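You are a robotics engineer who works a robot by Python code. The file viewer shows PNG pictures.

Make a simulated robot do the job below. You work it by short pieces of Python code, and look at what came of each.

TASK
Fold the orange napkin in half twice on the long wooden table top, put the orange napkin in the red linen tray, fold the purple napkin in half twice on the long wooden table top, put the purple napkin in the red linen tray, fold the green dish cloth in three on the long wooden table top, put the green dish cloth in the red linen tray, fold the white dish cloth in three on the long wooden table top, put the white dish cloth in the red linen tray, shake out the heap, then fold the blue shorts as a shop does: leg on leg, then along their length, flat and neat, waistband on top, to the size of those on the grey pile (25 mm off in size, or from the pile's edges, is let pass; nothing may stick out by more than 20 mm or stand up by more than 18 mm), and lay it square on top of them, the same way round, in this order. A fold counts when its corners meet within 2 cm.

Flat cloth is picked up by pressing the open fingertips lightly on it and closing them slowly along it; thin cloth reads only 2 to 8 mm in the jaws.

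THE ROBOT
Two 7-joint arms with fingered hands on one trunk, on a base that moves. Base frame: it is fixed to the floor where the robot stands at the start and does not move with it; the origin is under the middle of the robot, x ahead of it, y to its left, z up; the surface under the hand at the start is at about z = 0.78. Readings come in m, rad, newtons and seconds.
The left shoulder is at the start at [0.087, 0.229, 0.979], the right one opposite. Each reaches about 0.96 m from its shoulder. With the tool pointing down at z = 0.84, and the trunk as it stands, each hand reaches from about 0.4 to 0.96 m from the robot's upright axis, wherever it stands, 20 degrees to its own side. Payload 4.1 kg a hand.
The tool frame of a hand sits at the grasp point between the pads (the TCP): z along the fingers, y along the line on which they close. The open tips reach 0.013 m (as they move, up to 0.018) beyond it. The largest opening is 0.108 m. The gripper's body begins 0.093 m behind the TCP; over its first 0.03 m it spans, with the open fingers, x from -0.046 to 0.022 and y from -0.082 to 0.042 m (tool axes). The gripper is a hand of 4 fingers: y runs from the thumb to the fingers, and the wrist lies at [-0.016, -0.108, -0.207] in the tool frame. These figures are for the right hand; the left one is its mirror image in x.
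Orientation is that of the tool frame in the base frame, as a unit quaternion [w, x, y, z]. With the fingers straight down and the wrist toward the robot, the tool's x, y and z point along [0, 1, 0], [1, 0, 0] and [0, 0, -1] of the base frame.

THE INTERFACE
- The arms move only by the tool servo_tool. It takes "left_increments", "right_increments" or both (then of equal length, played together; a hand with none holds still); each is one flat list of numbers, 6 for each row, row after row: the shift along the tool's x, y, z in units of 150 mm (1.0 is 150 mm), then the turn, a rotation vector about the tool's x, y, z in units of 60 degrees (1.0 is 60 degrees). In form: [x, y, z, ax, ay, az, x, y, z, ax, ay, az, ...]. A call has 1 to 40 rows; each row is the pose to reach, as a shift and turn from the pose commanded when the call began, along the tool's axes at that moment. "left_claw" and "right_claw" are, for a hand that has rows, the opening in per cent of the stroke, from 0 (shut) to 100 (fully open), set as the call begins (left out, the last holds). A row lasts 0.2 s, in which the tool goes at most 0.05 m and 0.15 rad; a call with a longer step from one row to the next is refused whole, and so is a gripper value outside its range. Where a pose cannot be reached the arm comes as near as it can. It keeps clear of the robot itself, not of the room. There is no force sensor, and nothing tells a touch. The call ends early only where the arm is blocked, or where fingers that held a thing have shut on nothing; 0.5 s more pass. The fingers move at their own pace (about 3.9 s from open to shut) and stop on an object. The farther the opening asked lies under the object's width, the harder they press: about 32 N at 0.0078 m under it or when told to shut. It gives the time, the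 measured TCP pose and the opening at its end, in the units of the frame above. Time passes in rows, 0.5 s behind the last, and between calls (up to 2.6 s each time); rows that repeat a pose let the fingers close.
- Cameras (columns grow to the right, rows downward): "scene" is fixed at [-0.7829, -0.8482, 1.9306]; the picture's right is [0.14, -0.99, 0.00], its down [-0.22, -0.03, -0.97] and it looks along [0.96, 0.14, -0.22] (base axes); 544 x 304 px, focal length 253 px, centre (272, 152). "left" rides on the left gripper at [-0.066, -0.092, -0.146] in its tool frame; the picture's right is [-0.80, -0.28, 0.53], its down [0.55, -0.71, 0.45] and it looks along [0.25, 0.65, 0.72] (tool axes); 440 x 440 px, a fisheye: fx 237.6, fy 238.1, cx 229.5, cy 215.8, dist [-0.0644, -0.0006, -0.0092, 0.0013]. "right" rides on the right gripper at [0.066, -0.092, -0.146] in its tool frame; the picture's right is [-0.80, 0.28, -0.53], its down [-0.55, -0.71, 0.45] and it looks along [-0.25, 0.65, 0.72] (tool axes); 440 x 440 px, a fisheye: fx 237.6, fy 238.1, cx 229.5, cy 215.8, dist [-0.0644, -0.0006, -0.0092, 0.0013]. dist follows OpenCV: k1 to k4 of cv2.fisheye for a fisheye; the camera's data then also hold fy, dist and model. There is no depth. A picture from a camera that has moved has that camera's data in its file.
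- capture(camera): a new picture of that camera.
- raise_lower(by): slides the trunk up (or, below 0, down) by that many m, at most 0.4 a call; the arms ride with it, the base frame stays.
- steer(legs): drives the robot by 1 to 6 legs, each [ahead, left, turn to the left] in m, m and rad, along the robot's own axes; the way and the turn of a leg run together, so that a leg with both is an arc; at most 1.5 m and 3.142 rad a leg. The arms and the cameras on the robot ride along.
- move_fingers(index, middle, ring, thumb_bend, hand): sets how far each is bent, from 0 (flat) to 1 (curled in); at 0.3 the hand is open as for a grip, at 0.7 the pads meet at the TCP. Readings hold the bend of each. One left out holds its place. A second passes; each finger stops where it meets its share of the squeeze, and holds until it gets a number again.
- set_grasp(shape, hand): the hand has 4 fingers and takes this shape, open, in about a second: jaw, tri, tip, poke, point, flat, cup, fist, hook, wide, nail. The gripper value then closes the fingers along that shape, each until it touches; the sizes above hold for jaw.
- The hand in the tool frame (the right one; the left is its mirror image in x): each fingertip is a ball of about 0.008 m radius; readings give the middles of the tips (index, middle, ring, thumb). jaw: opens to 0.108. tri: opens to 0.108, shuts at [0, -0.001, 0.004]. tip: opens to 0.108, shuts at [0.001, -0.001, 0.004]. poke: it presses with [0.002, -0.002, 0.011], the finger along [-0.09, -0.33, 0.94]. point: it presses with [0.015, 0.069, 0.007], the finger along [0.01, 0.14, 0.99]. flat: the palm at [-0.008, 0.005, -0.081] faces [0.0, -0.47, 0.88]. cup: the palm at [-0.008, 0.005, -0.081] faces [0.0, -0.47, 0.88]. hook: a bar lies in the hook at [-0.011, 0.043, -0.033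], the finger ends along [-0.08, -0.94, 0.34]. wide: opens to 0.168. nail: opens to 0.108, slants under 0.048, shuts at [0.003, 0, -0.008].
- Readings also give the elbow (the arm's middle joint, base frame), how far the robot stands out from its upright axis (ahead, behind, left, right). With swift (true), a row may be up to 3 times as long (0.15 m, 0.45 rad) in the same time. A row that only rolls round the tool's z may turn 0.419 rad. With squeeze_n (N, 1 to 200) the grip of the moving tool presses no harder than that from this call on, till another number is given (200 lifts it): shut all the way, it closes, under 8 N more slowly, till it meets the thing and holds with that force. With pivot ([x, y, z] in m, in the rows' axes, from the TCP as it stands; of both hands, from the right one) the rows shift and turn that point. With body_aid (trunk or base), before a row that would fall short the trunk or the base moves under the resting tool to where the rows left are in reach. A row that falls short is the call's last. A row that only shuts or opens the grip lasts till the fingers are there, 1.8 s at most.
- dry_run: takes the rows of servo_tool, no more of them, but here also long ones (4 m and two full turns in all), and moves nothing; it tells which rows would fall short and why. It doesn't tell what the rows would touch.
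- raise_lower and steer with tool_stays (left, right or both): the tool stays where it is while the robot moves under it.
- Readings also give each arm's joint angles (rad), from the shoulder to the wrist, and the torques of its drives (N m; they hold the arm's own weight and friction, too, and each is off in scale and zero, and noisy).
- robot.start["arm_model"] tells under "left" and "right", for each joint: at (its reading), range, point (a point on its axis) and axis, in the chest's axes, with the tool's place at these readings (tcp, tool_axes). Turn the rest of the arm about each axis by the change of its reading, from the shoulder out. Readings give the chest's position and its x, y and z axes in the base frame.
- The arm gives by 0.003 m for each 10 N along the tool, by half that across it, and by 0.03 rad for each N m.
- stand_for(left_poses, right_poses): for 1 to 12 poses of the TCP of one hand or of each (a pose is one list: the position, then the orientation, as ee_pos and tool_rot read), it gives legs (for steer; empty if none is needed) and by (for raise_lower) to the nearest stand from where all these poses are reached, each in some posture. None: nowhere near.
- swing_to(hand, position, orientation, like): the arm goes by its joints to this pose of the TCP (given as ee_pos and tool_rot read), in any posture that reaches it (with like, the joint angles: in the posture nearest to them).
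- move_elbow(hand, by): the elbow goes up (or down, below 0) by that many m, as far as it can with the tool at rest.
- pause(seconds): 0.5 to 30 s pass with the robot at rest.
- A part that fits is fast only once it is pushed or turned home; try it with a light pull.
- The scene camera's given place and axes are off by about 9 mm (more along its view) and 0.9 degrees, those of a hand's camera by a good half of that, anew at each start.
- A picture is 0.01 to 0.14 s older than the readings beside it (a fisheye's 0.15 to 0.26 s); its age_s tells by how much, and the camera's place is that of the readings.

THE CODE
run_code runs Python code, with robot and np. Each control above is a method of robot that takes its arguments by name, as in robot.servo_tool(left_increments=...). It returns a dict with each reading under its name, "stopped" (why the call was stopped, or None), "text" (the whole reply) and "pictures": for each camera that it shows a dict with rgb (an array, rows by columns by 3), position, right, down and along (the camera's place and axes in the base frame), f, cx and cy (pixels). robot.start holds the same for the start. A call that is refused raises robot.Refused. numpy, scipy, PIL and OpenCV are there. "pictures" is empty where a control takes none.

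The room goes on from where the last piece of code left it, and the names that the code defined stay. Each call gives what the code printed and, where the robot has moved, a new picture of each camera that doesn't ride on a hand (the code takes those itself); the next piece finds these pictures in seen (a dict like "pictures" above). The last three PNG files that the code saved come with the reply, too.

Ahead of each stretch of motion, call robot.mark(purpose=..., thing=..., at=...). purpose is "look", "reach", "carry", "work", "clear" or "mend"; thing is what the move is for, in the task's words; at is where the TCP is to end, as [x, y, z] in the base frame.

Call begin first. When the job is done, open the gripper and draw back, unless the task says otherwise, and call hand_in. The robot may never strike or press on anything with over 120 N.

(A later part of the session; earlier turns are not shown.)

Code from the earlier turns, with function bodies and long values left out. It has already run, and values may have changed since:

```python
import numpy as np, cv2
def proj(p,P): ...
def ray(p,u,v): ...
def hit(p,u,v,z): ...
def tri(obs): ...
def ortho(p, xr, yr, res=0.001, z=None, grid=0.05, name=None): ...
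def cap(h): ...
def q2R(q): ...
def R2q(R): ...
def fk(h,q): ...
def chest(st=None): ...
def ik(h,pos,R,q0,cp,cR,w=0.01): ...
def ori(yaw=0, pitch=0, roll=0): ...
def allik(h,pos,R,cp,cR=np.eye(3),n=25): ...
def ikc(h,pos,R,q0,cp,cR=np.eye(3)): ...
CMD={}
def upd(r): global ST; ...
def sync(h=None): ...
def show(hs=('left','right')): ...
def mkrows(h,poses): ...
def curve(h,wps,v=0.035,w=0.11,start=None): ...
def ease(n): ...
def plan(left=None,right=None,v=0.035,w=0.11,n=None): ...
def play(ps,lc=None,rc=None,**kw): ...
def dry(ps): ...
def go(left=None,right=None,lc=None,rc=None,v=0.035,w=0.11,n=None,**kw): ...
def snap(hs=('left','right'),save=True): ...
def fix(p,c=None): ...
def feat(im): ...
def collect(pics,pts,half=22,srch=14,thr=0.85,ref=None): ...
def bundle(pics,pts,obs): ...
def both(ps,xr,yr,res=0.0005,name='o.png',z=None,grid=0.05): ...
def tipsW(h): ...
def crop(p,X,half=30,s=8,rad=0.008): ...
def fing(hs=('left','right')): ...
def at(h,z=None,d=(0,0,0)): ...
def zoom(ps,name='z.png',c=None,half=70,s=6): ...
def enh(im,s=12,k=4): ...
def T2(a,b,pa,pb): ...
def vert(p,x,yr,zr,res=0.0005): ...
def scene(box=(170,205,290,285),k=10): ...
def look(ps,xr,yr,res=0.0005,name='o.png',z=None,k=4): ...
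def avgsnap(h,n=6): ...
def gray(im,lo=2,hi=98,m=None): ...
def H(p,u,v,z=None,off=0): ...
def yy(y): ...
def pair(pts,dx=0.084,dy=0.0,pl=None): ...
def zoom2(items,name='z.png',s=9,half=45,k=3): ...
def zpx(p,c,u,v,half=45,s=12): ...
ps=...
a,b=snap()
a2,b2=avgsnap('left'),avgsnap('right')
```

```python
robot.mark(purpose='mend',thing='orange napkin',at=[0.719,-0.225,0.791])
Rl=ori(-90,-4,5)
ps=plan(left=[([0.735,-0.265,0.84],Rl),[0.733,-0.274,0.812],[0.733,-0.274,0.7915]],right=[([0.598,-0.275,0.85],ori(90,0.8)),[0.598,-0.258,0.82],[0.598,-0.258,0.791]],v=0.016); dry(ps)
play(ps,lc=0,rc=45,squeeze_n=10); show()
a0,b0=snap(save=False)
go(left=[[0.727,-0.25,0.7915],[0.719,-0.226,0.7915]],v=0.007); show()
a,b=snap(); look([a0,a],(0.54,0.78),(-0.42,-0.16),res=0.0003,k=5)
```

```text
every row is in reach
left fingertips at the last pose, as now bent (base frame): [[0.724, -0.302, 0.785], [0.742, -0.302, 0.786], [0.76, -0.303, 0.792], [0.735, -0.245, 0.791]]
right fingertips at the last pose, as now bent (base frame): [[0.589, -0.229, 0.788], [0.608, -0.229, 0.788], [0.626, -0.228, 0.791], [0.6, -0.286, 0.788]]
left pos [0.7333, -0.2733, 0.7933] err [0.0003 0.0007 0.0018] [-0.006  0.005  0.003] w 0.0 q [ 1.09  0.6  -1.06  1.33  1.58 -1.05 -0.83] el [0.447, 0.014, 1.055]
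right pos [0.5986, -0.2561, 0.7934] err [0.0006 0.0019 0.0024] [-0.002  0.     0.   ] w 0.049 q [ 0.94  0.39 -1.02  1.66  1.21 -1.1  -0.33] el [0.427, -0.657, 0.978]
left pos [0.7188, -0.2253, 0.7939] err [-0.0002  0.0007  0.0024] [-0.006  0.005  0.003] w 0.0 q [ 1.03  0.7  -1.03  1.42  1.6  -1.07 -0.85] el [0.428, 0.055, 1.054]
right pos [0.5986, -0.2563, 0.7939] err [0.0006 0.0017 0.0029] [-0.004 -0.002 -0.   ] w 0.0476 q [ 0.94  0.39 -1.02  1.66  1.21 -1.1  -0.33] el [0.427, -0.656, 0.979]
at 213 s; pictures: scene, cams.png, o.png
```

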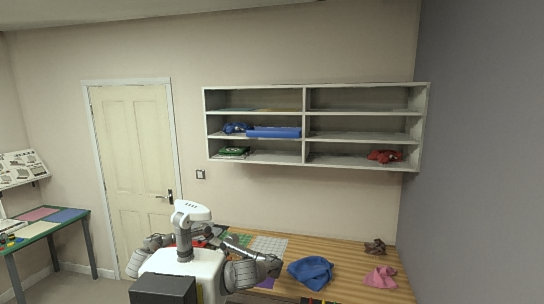

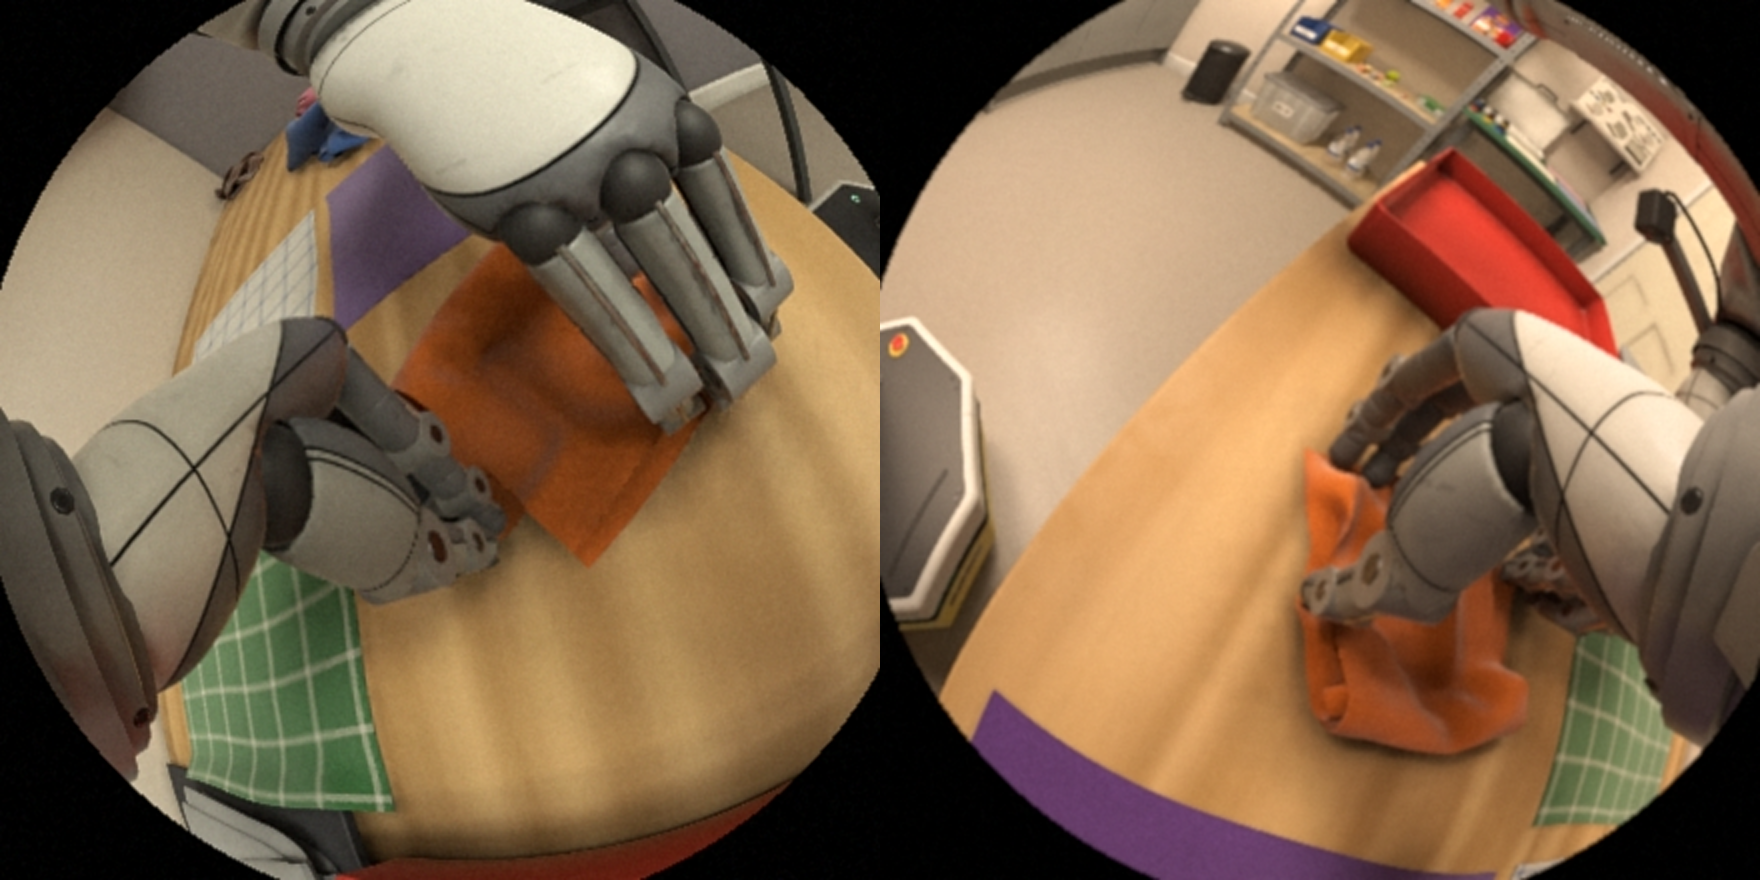

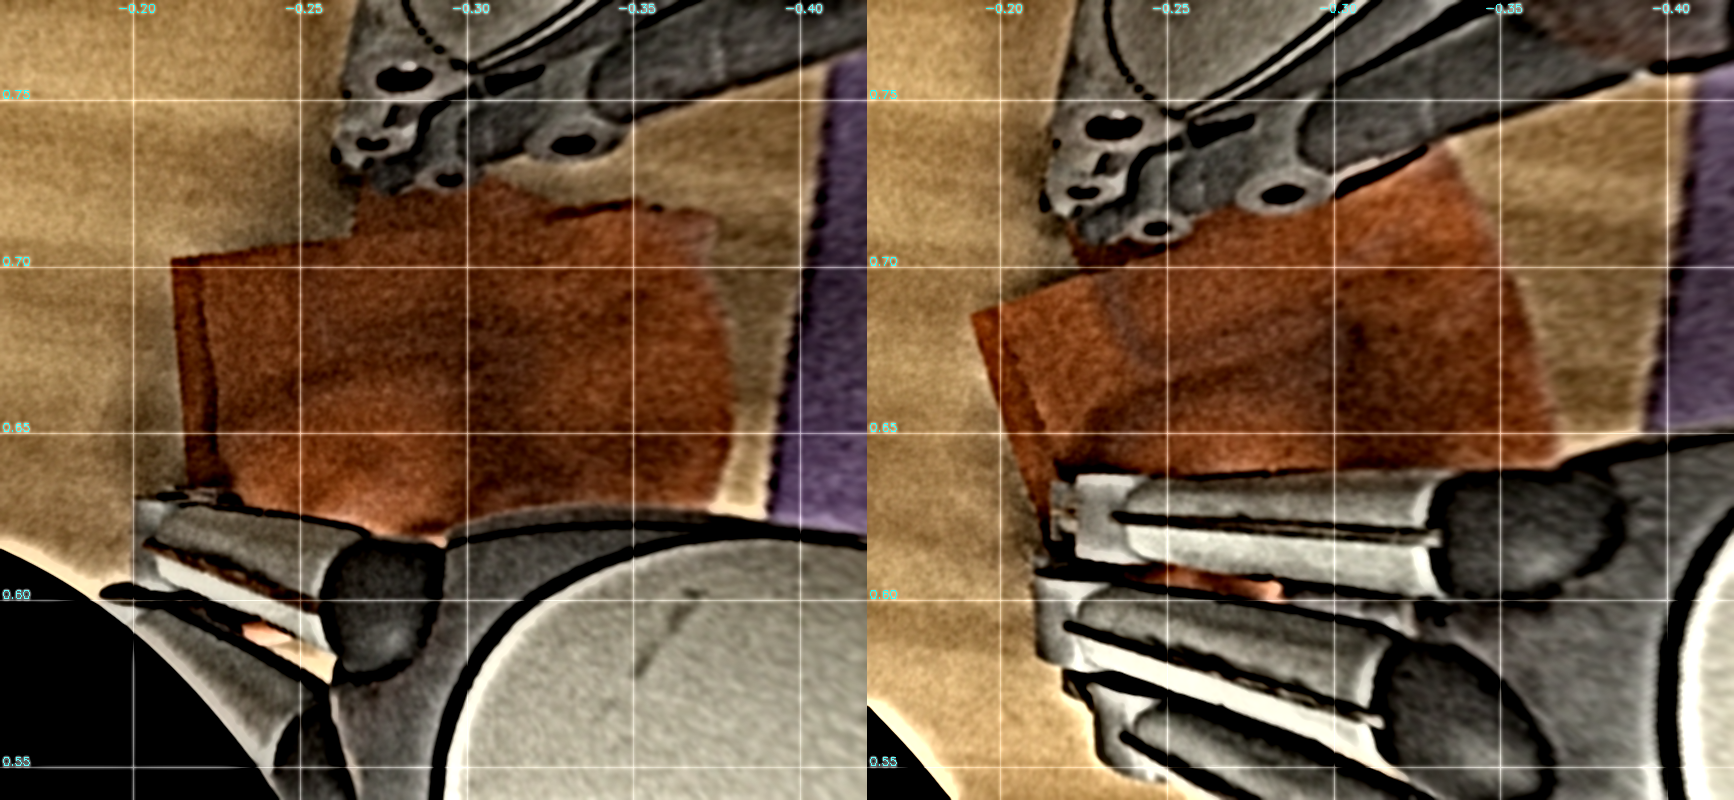

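```python
show()
ps=snap()
```

```text
left pos [0.7188, -0.2253, 0.7939] err [-0.0002  0.0007  0.0024] [-0.006  0.005  0.003] w 0.0 q [ 1.03  0.7  -1.03  1.42  1.6  -1.07 -0.85] el [0.428, 0.055, 1.054]
right pos [0.5986, -0.2563, 0.7939] err [0.0006 0.0017 0.0029] [-0.004 -0.002 -0.   ] w 0.0476 q [ 0.94  0.39 -1.02  1.66  1.21 -1.1  -0.33] el [0.427, -0.656, 0.979]
at 215 s; pictures: cams.png
```

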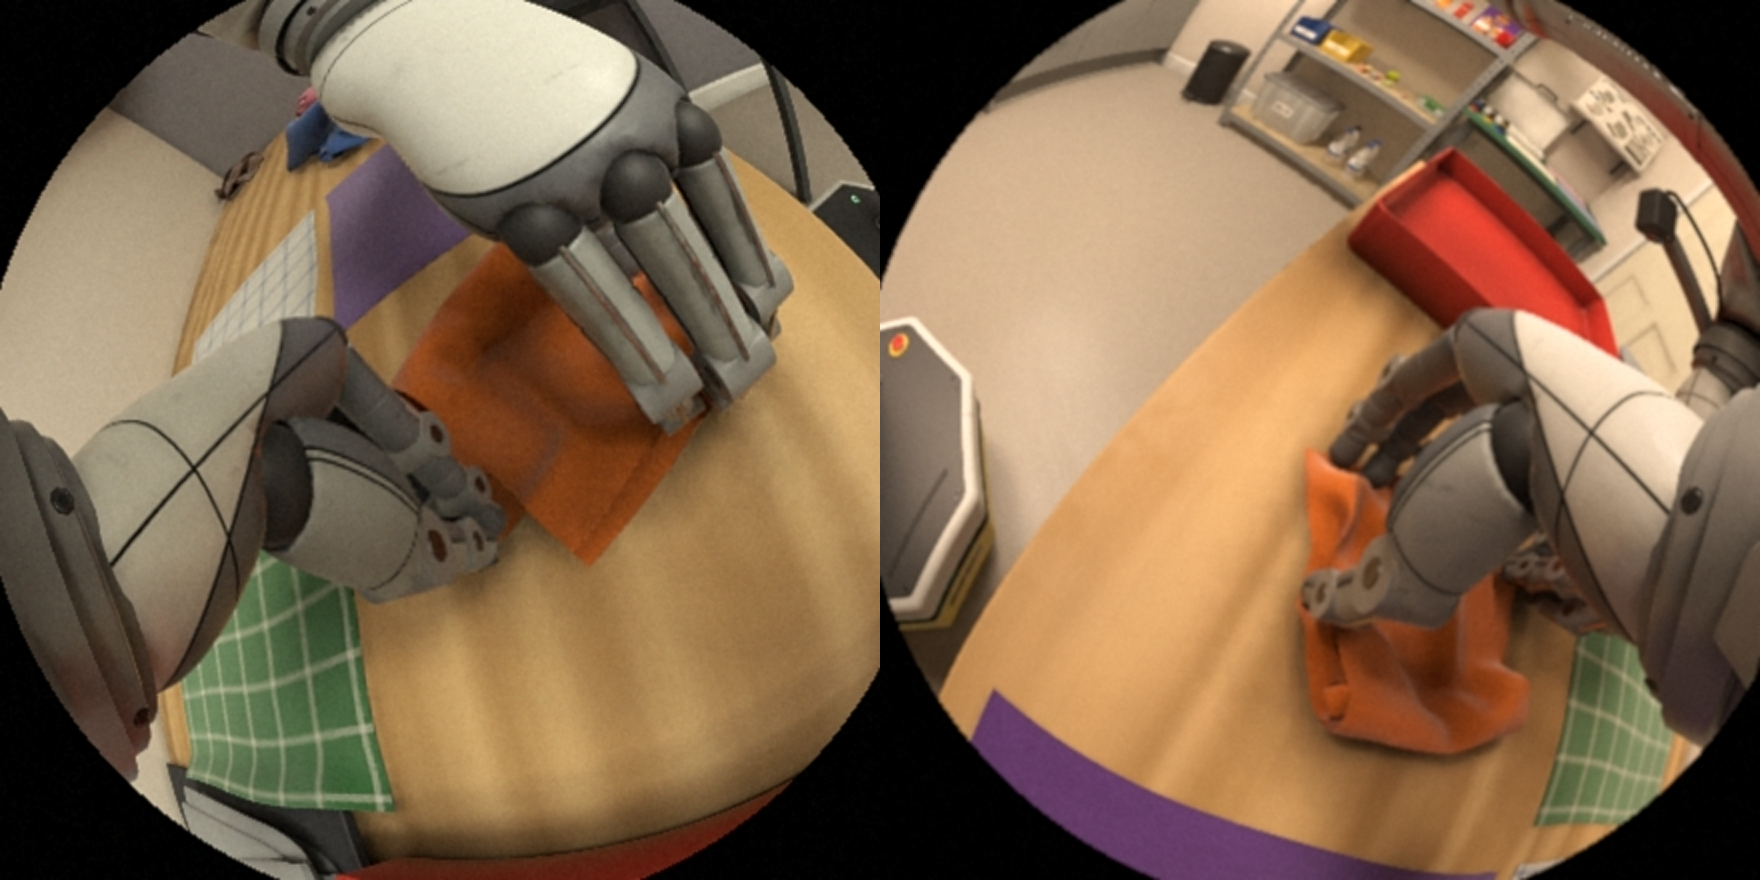

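```python
robot.mark(purpose='mend',thing='orange napkin',at=[0.60,-0.27,0.87])
r=go(left=[at('left',0.81),([0.725,-0.215,0.87],ori(-90,0.8))],right=[at('right',0.81),([0.60,-0.27,0.87],ori(90,0.8))],v=0.025)
show()
ps=snap()
ps=[avgsnap('left'),avgsnap('right')]
look(ps,(0.50,0.80),(-0.42,-0.12),res=0.0004,z=0.786)
```

```text
left pos [0.7253, -0.2156, 0.8699] err [ 0.0003 -0.0006 -0.0001] [-0.006  0.006  0.002] w 0.0 q [ 1.12  0.75 -0.95  1.37  1.79 -1.2  -0.88] el [0.437, 0.062, 1.091]
right pos [0.6, -0.2693, 0.8704] err [0.     0.0007 0.0004] [ 0.002 -0.     0.   ] w 0.0493 q [ 1.02  0.45 -0.94  1.78  1.29 -1.2  -0.25] el [0.443, -0.674, 1.013]
at 218 s; pictures: scene, cams.png, o.png
```

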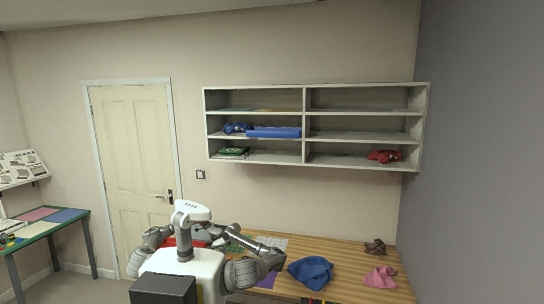

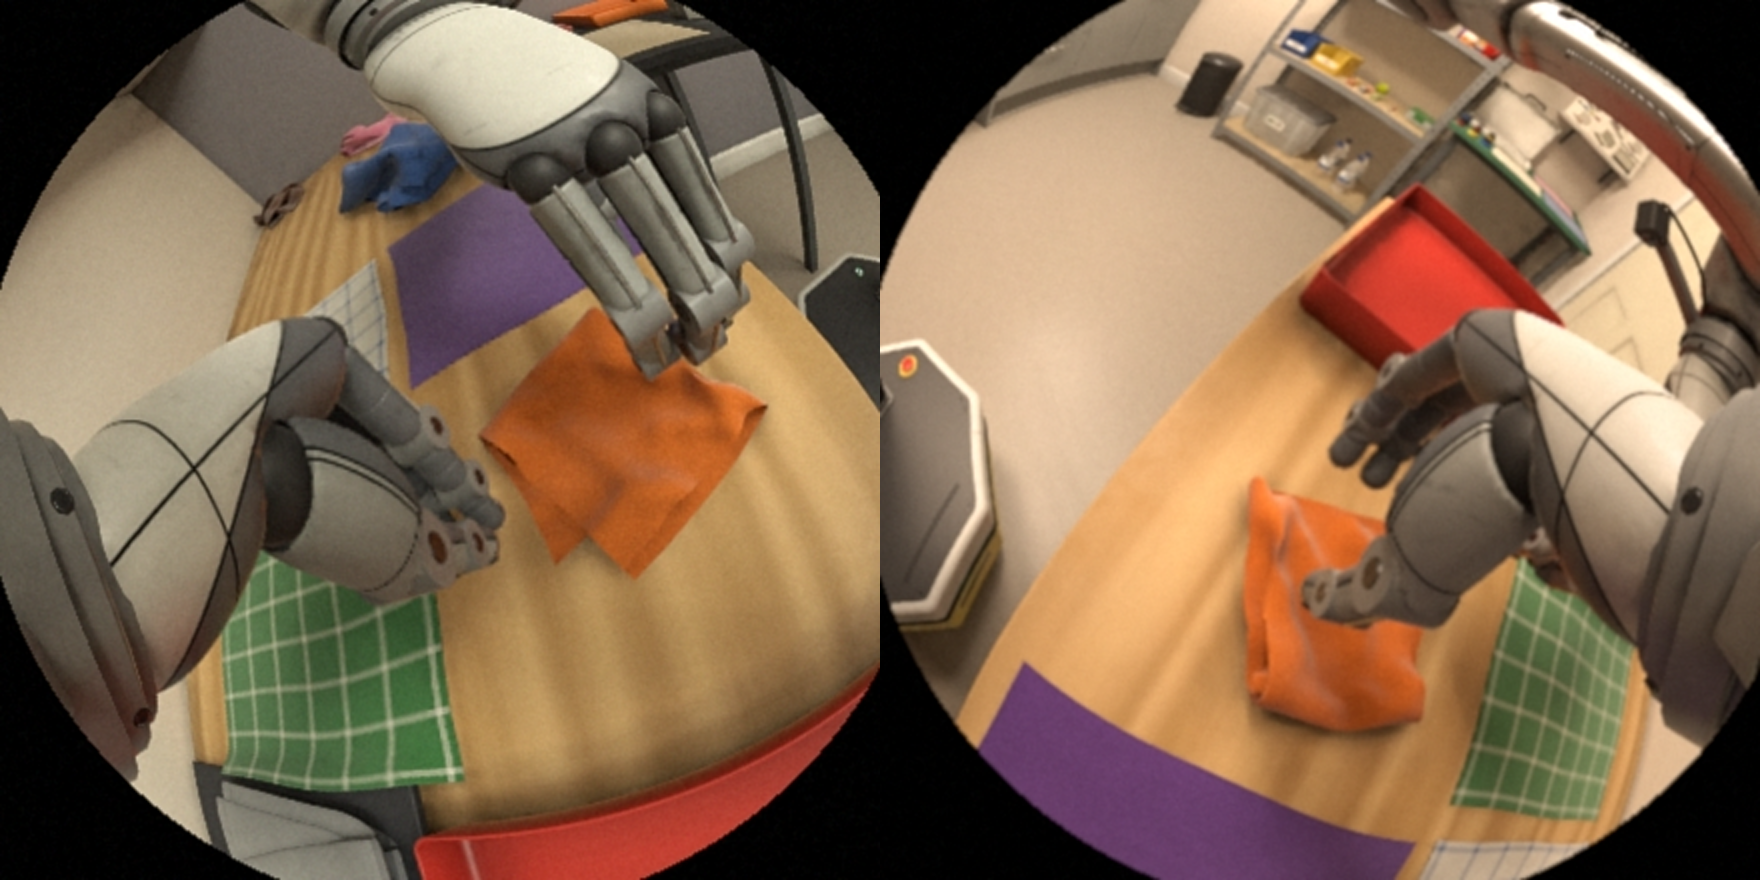

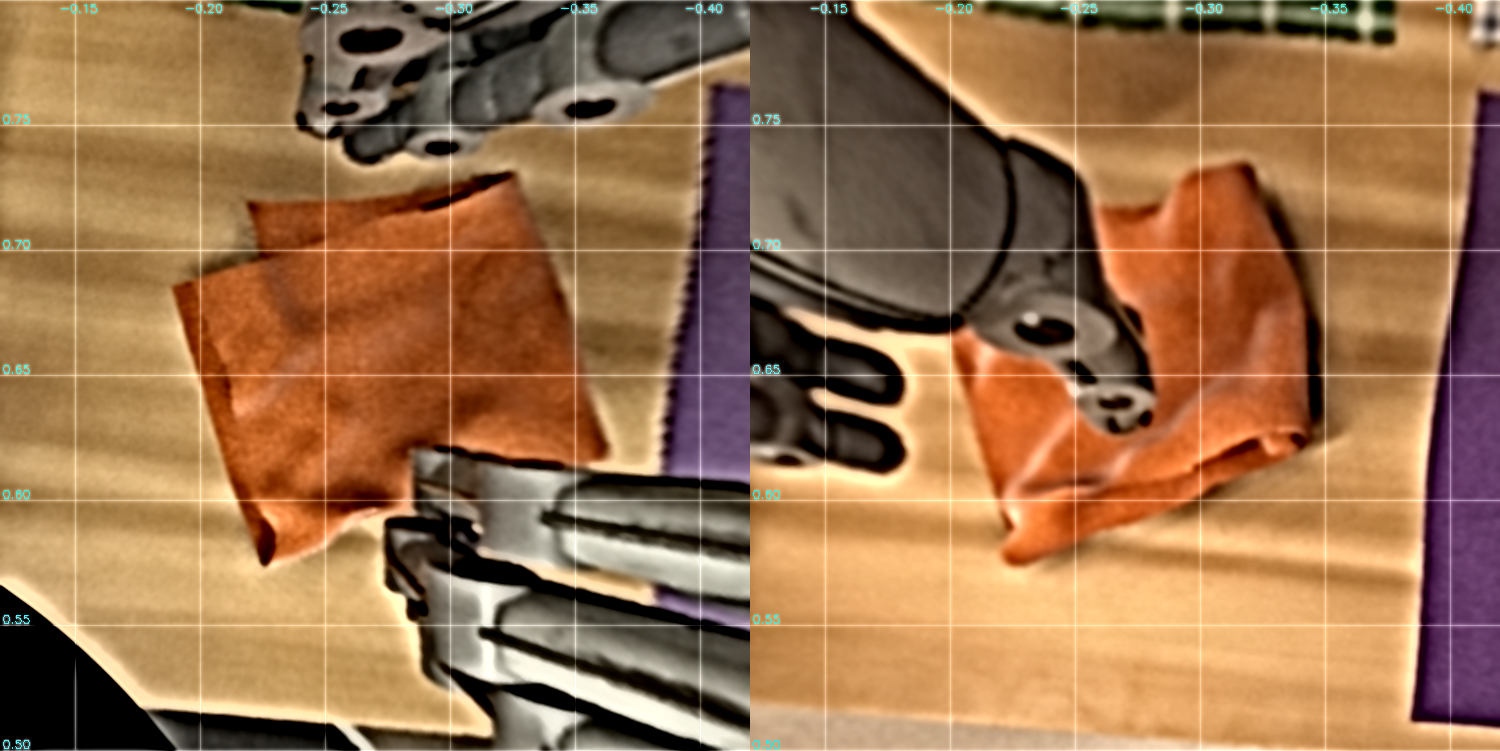

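```python
N=np.array([0.576,-0.226,0]); w=np.array([0.948,0.319,0]); u=np.array([-0.319,0.948,0])
pr=N+0.018*w-0.034*u; pl=N+0.101*w-0.029*u
print(pr,pl)
Rr=ori(106,0.8); Rl=ori(-74,3.5)
pp=plan(left=[(pl+[0,0,0.81],Rl),(pl+[0,0,0.79],Rl),(pl-0.11*u+[0,0,0.92],Rl),(pl-0.2*u+[0,0,0.86],Rl)],right=[(pr+[0,0,0.81],Rr),(pr+[0,0,0.79],Rr),(pr-0.11*u+[0,0,0.92],Rr),(pr-0.2*u+[0,0,0.86],Rr)])
print(dry(pp))
zoom2([(ps[0],(0.70,-0.225,0.785)),(ps[1],(0.61,-0.28,0.79))],half=50,s=8)
```

```text
[ 0.6039 -0.2525  0.    ] [ 0.681  -0.2213  0.    ]
every row is in reach
left fingertips at the last pose, as now bent (base frame): [[0.738, -0.418, 0.855], [0.756, -0.411, 0.856], [0.773, -0.407, 0.86], [0.743, -0.405, 0.857]]
right fingertips at the last pose, as now bent (base frame): [[0.65, -0.413, 0.856], [0.668, -0.408, 0.856], [0.686, -0.403, 0.859], [0.679, -0.472, 0.856]]
{'stopped': None, 'text': 'every row is in reach\nleft fingertips at the last pose, as now bent (base frame): [[0.738, -0.418, 0.855], [0.756, -0.411, 0.856], [0.773, -0.407, 0.86], [0.743, -0.405, 0.857]]\nright fingertips at the last pose, as now bent (base frame): [[0.65, -0.413, 0.856], [0.668, -0.408, 0.856], [0.686, -0.403, 0.859], [0.679, -0.472, 0.856]]', 'every row is in reach': '', 'left fingertips at the last pose, as now bent (base frame)': [[0.738, -0.418, 0.855], [0.756, -0.411, 0.856], [0.773, -0.407, 0.86], [0.743, -0.405, 0.857]], 'right fingertips at the last pose, as now bent (base frame)': [[0.65, -0.413, 0.856], [0.668, -0.408, 0.856], [0.686, -0.403, 0.859], [0.679, -0.472, 0.856]], 'pictures': {}}
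at 218 s; pictures: scene, z.png
```

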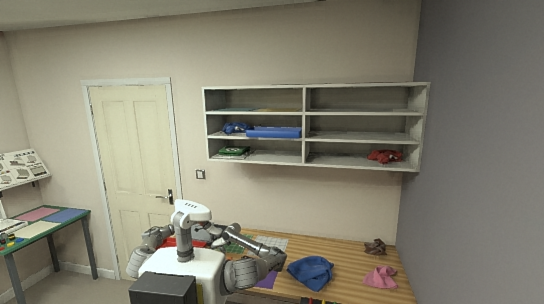

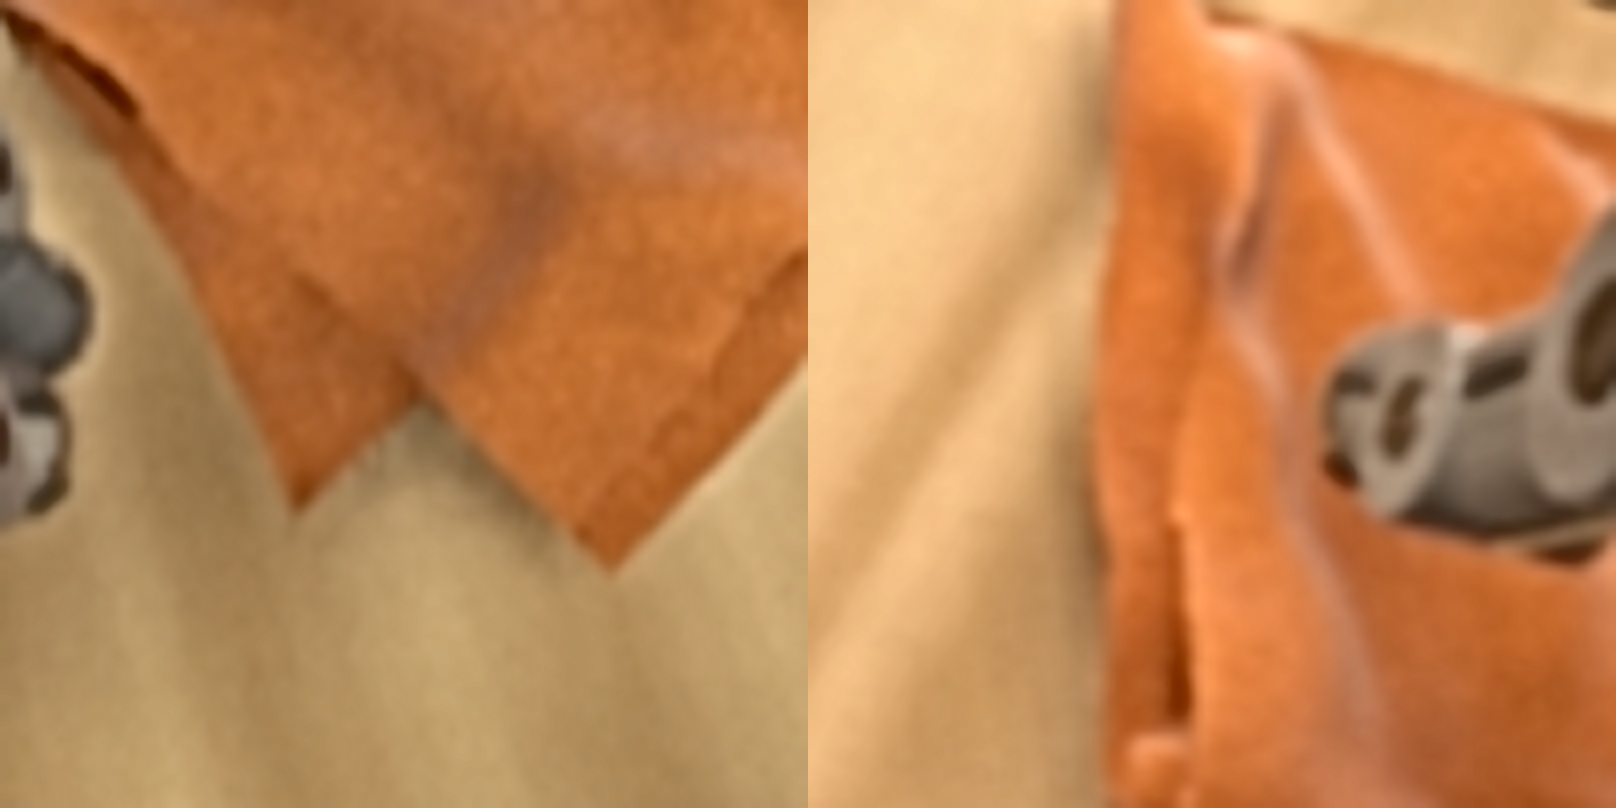

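```python
robot.mark(purpose='mend',thing='orange napkin',at=list(pr+[0,0,0.79]))
Rr=ori(107,0.8); Rl=ori(-73,3.0)
r=go(left=[(pl+[0,0,0.815],Rl),(pl+[0,0,0.797],Rl)],right=[(pr+[0,0,0.815],Rr),(pr+[0,0,0.797],Rr)],lc=30,rc=36,v=0.02)
show(); fing()
ps=snap()
look(ps,(0.52,0.77),(-0.38,-0.13),res=0.00035,z=0.785)
```

```text
left pos [0.6809, -0.2206, 0.7967] err [-0.0001  0.0007 -0.0003] [-0.     0.002 -0.002] w 0.032 q [ 0.92  0.83 -1.02  1.67  1.48 -0.88 -0.44] el [0.388, 0.107, 1.042]
right pos [0.6042, -0.2506, 0.7972] err [0.0003 0.0019 0.0002] [ 0.002  0.004 -0.006] w 0.0391 q [ 1.02  0.34 -1.    1.5   1.46 -1.2  -0.72] el [0.444, -0.631, 0.999]
left w 0.032 bend [0.58, 0.58, 0.58, 0.57] tips [[-0.0096, 0.0223, 0.0048], [0.0095, 0.0247, 0.005], [0.0278, 0.0235, -0.0005], [0.0014, -0.0243, 0.0029]] tq [23.74, 8.61, 10.55, 4.47, -0.61, 0.87, 0.12]
right w 0.0391 bend [0.56, 0.56, 0.55, 0.56] tips [[0.0091, 0.0267, 0.0037], [-0.0099, 0.0273, 0.0037], [-0.0277, 0.0276, 0.0018], [-0.0019, -0.0268, 0.0034]] tq [27.04, 2.89, 9.43, 9.53, -0.66, 0.5, 0.03]
at 220 s; pictures: scene, cams.png, o.png
```

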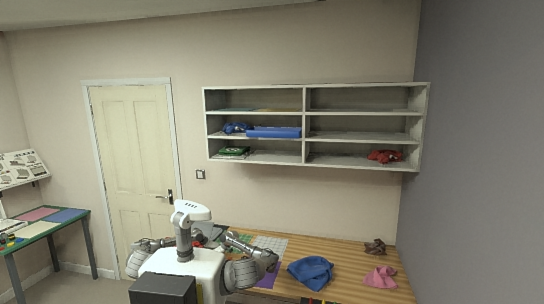

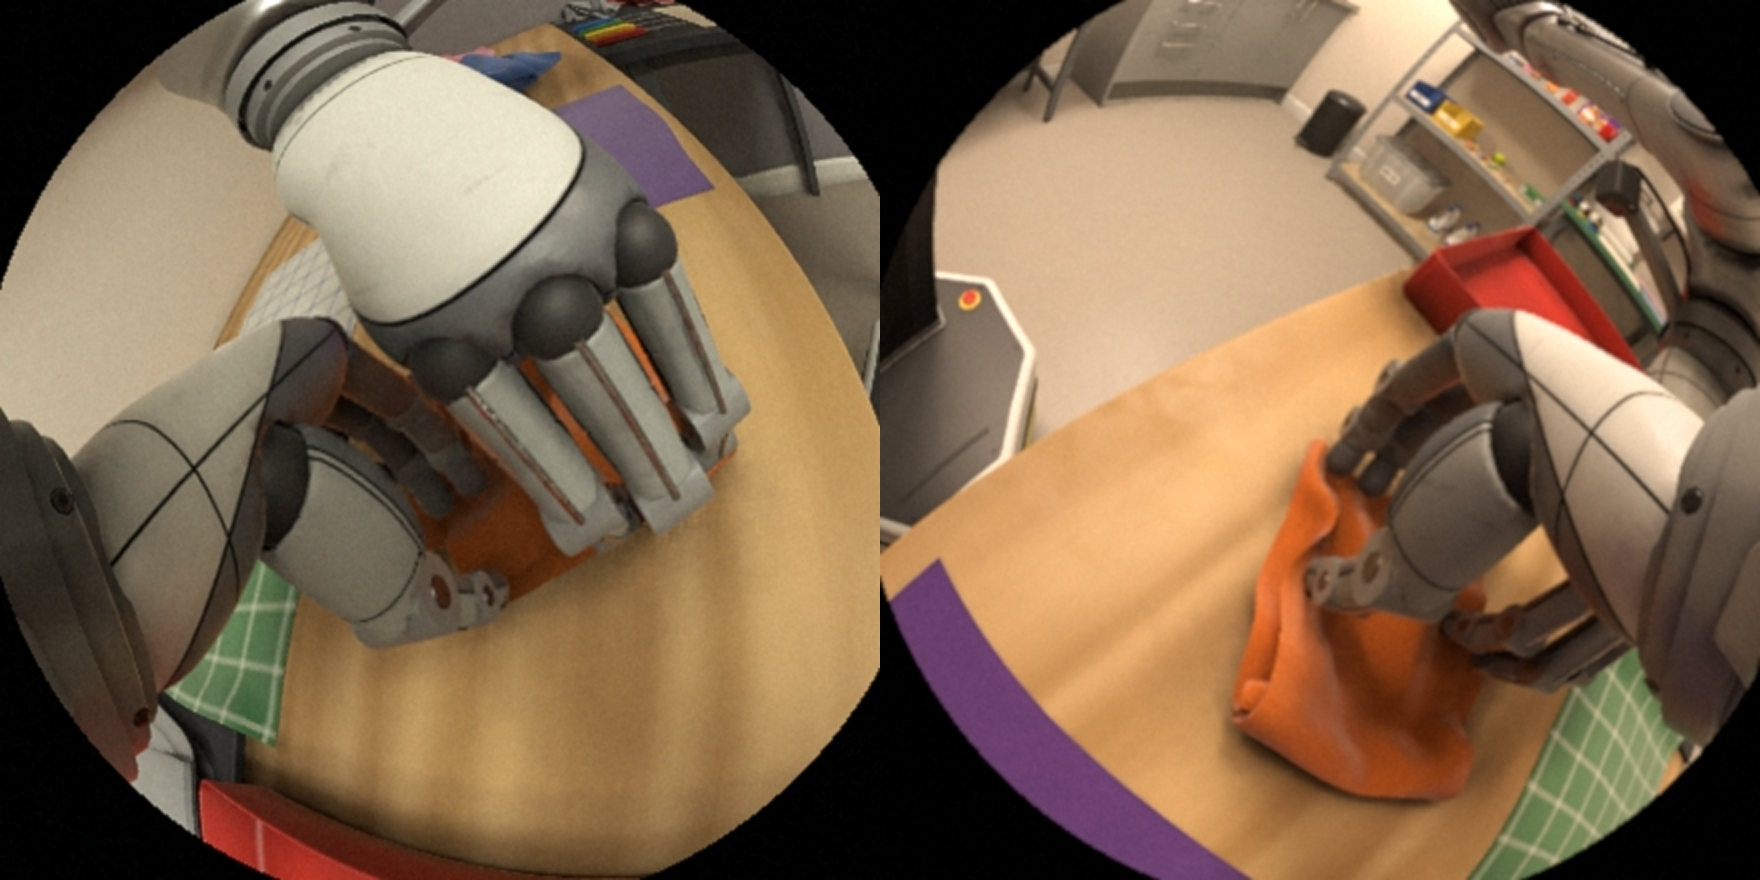

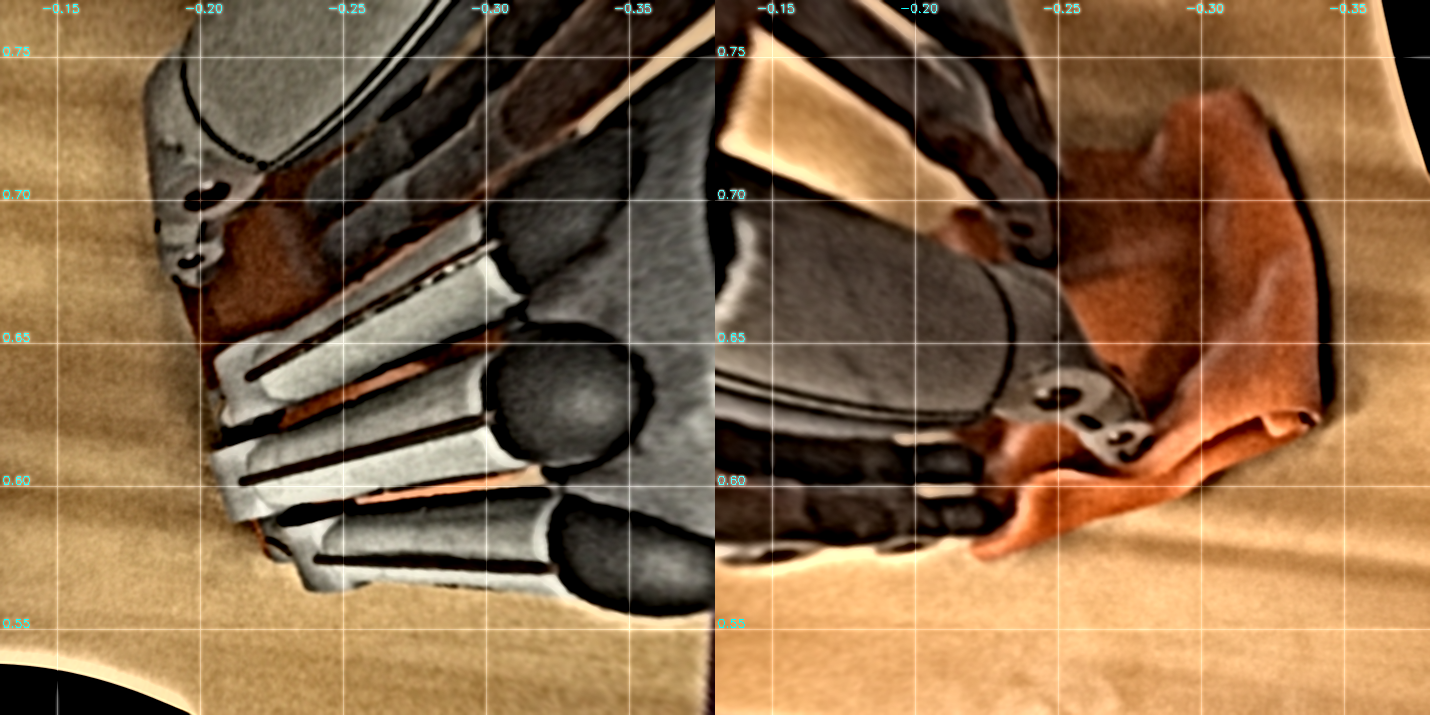

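```python
r=go(left=[at('left',0.790,-0.002*u)],right=[at('right',0.7895,-0.004*u)],n=2)
show()
r=go(left=[at('left')],right=[at('right')],lc=0,rc=0,n=7,squeeze_n=20)
fing()
r=go(left=[at('left',0.815,-0.005*u),at('left',0.85,-0.035*u)],right=[at('right',0.815,-0.005*u),at('right',0.85,-0.035*u)],v=0.018)
show()
ps=snap()
```

```text
left pos [0.6814, -0.2223, 0.7942] err [-0.0002  0.0009  0.0042] [ 0.002 -0.002  0.   ] w 0.0326 q [ 0.92  0.82 -1.02  1.66  1.48 -0.88 -0.44] el [0.39, 0.104, 1.04]
right pos [0.6051, -0.2544, 0.7937] err [-0.0001  0.0019  0.0042] [ 0.    -0.002 -0.004] w 0.0401 q [ 1.01  0.34 -1.    1.5   1.46 -1.2  -0.74] el [0.443, -0.632, 0.998]
left w 0.0 bend [0.69, 0.71, 0.72, 0.69] tips [[-0.0115, 0.0019, 0.0043], [0.0109, 0.0027, 0.0043], [0.0281, 0.0003, -0.0005], [-0.0004, -0.0106, 0.0022]] tq [18.73, 8.57, 6.26, 2.0, -0.95, 0.07, -0.02]
right w 0.0 bend [0.7, 0.71, 0.71, 0.66] tips [[0.01, 0.001, 0.0039], [-0.0095, 0.0028, 0.0034], [-0.0278, 0.0005, 0.0004], [0.0003, -0.0129, 0.003]] tq [20.99, 3.53, 5.67, 7.47, -0.36, -0.84, 0.02]
left pos [0.6928, -0.2566, 0.8501] err [-0.     -0.0003  0.0001] [-0.001  0.004  0.   ] w 0.0 q [ 1.01  0.8  -1.01  1.69  1.48 -0.94 -0.34] el [0.412, 0.089, 1.066]
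right pos [0.6169, -0.2885, 0.8502] err [0.0005 0.001  0.0002] [ 0.003 -0.004 -0.004] w 0.0 q [ 1.05  0.43 -0.92  1.59  1.53 -1.28 -0.71] el [0.45, -0.663, 1.024]
at 226 s; pictures: scene, cams.png
```

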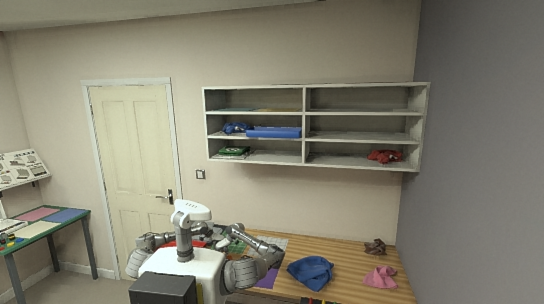

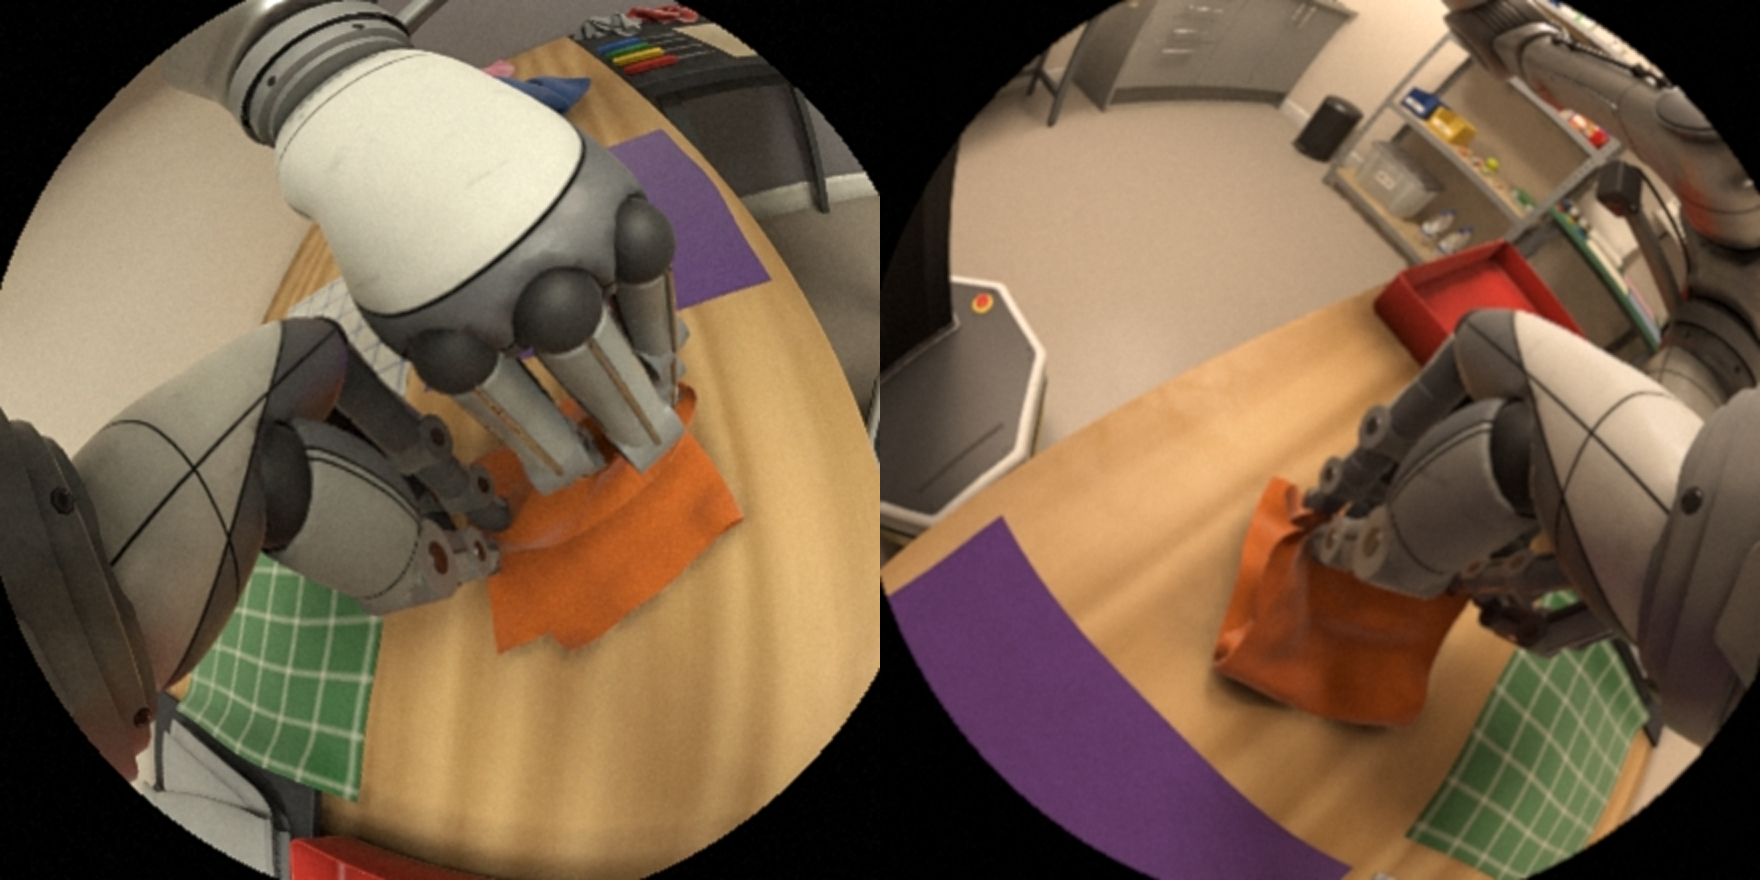

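```python
pa=avgsnap('left'); pb=avgsnap('right')
look([pa,pb],(0.54,0.78),(-0.38,-0.14),res=0.0003,z=0.783)
for uv in [(498,655),(548,633),(570,651),(743,520)]: H(pa,*uv,z=0.783)
zoom2([(pa,(0.675,-0.235,0.783))],half=85,s=7)
```

```text
[ 0.7175 -0.2168  0.783 ]
[ 0.6898 -0.2242  0.783 ]
[ 0.6793 -0.2132  0.783 ]
[ 0.5878 -0.252   0.783 ]
at 226 s; pictures: o.png, z.png
```

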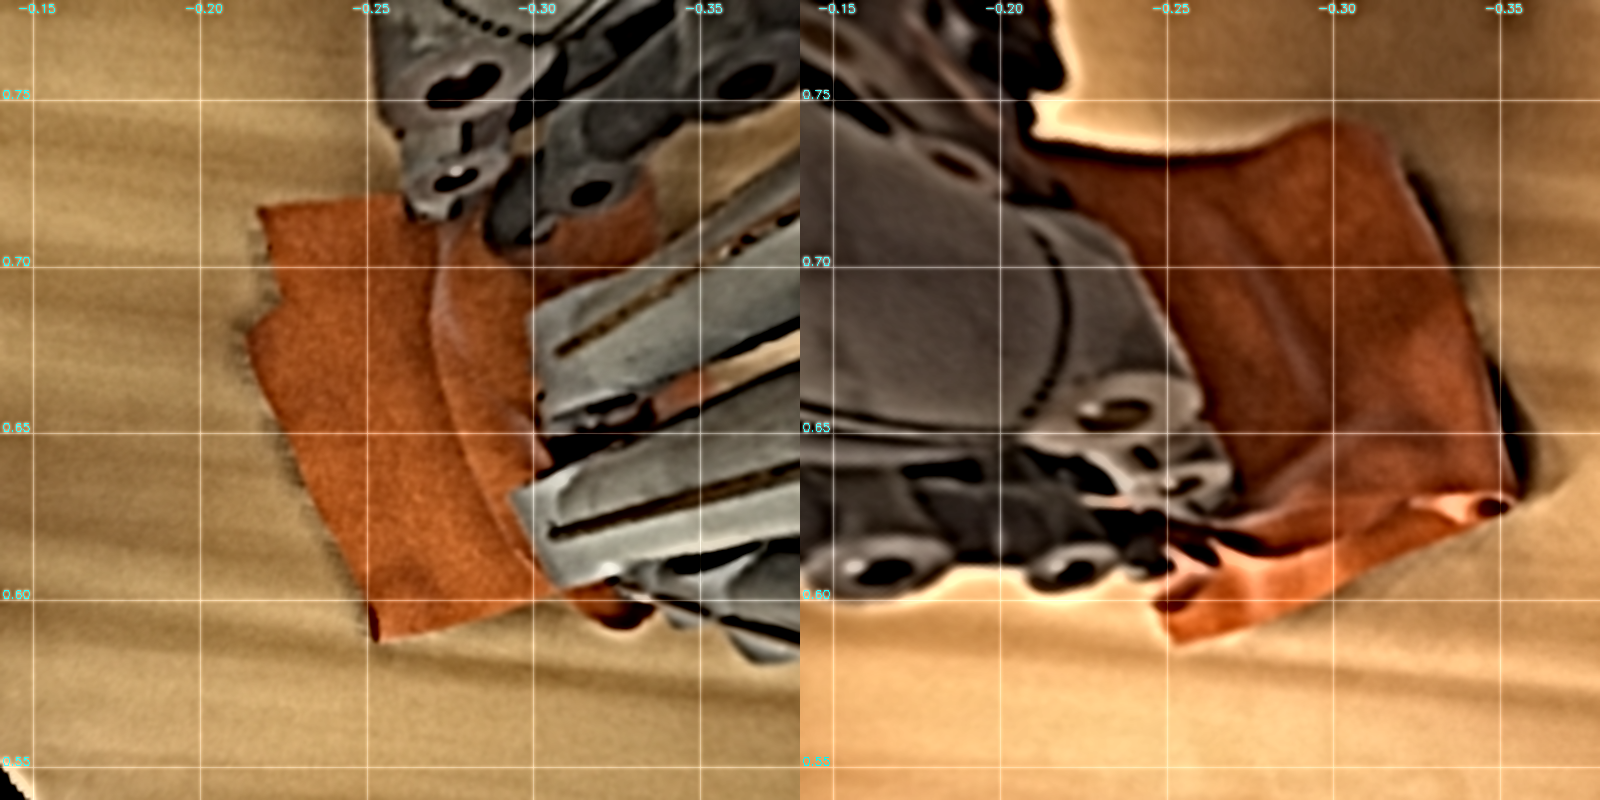

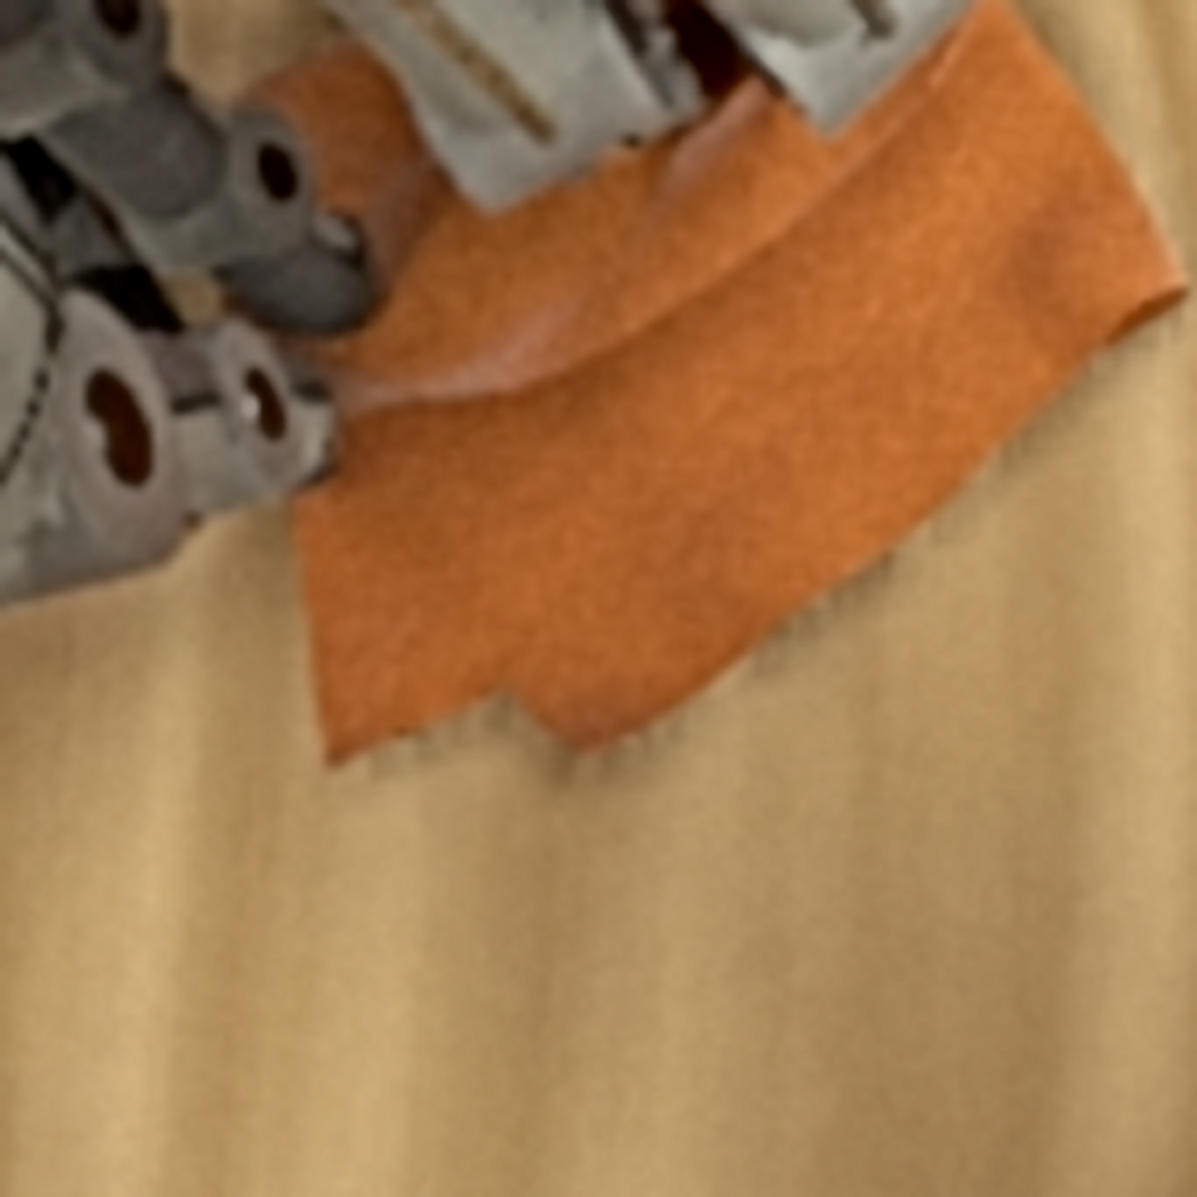

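```python
robot.mark(purpose='mend',thing='orange napkin',at=[0.635,-0.385,1.03])
dx=np.linalg.norm((CMD['left'][0]-CMD['right'][0])[:2]); print(dx)
mid=[([0.707,-0.32,0.94],ori(-81,1.5)),([0.635+dx,-0.385,1.03],ori(-90,0.8))]
mr=[([0.707-dx*0.988,-0.32-dx*0.156,0.94],ori(99,0.8)),([0.635,-0.385,1.03],ori(90,0.8))]
pp=plan(left=mid,right=mr,v=0.03)
print(dry(pp)['text'][:200])
r=play(pp)
show()
ps=snap()
scene()
```

```text
0.08331402144897344
every row is in reach
left fingertips at the last pose, as now bent (base frame): [[0.709, -0.388, 1.025], [0.731, -0.387, 1.026], [0.747, -0.385, 1.03], [0.719, -0.375, 1.027]]
right fingertips at the last pose, as now bent (base frame): [[0.625, -0.384, 1.026], [0.644, -0.382, 1.025], [0.663, -0.384, 1.029], [0.635, -0.397, 1.027]]
every row is in reach
left fingertips at the last pose, as now bent (base frame): [[0.709, -0.388, 1.025], [0.731, -0.387, 1.026], [0.747, -0.385, 1.03], [0.719, -0.375, 1.027]]
right fingertips at th
left pos [0.7192, -0.3849, 1.03] err [0.0009 0.0001 0.    ] [-0.004  0.008  0.006] w 0.0 q [ 1.42  0.55 -0.94  1.35  1.76 -1.28 -0.52] el [0.486, -0.04, 1.171]
right pos [0.6345, -0.3848, 1.0304] err [-0.0005  0.0002  0.0004] [ 0.006 -0.002 -0.002] w 0.0 q [ 1.18  0.72 -0.72  1.82  1.66 -1.38 -0.32] el [0.449, -0.751, 1.113]
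at 230 s; pictures: scene, cams.png, s.png
```

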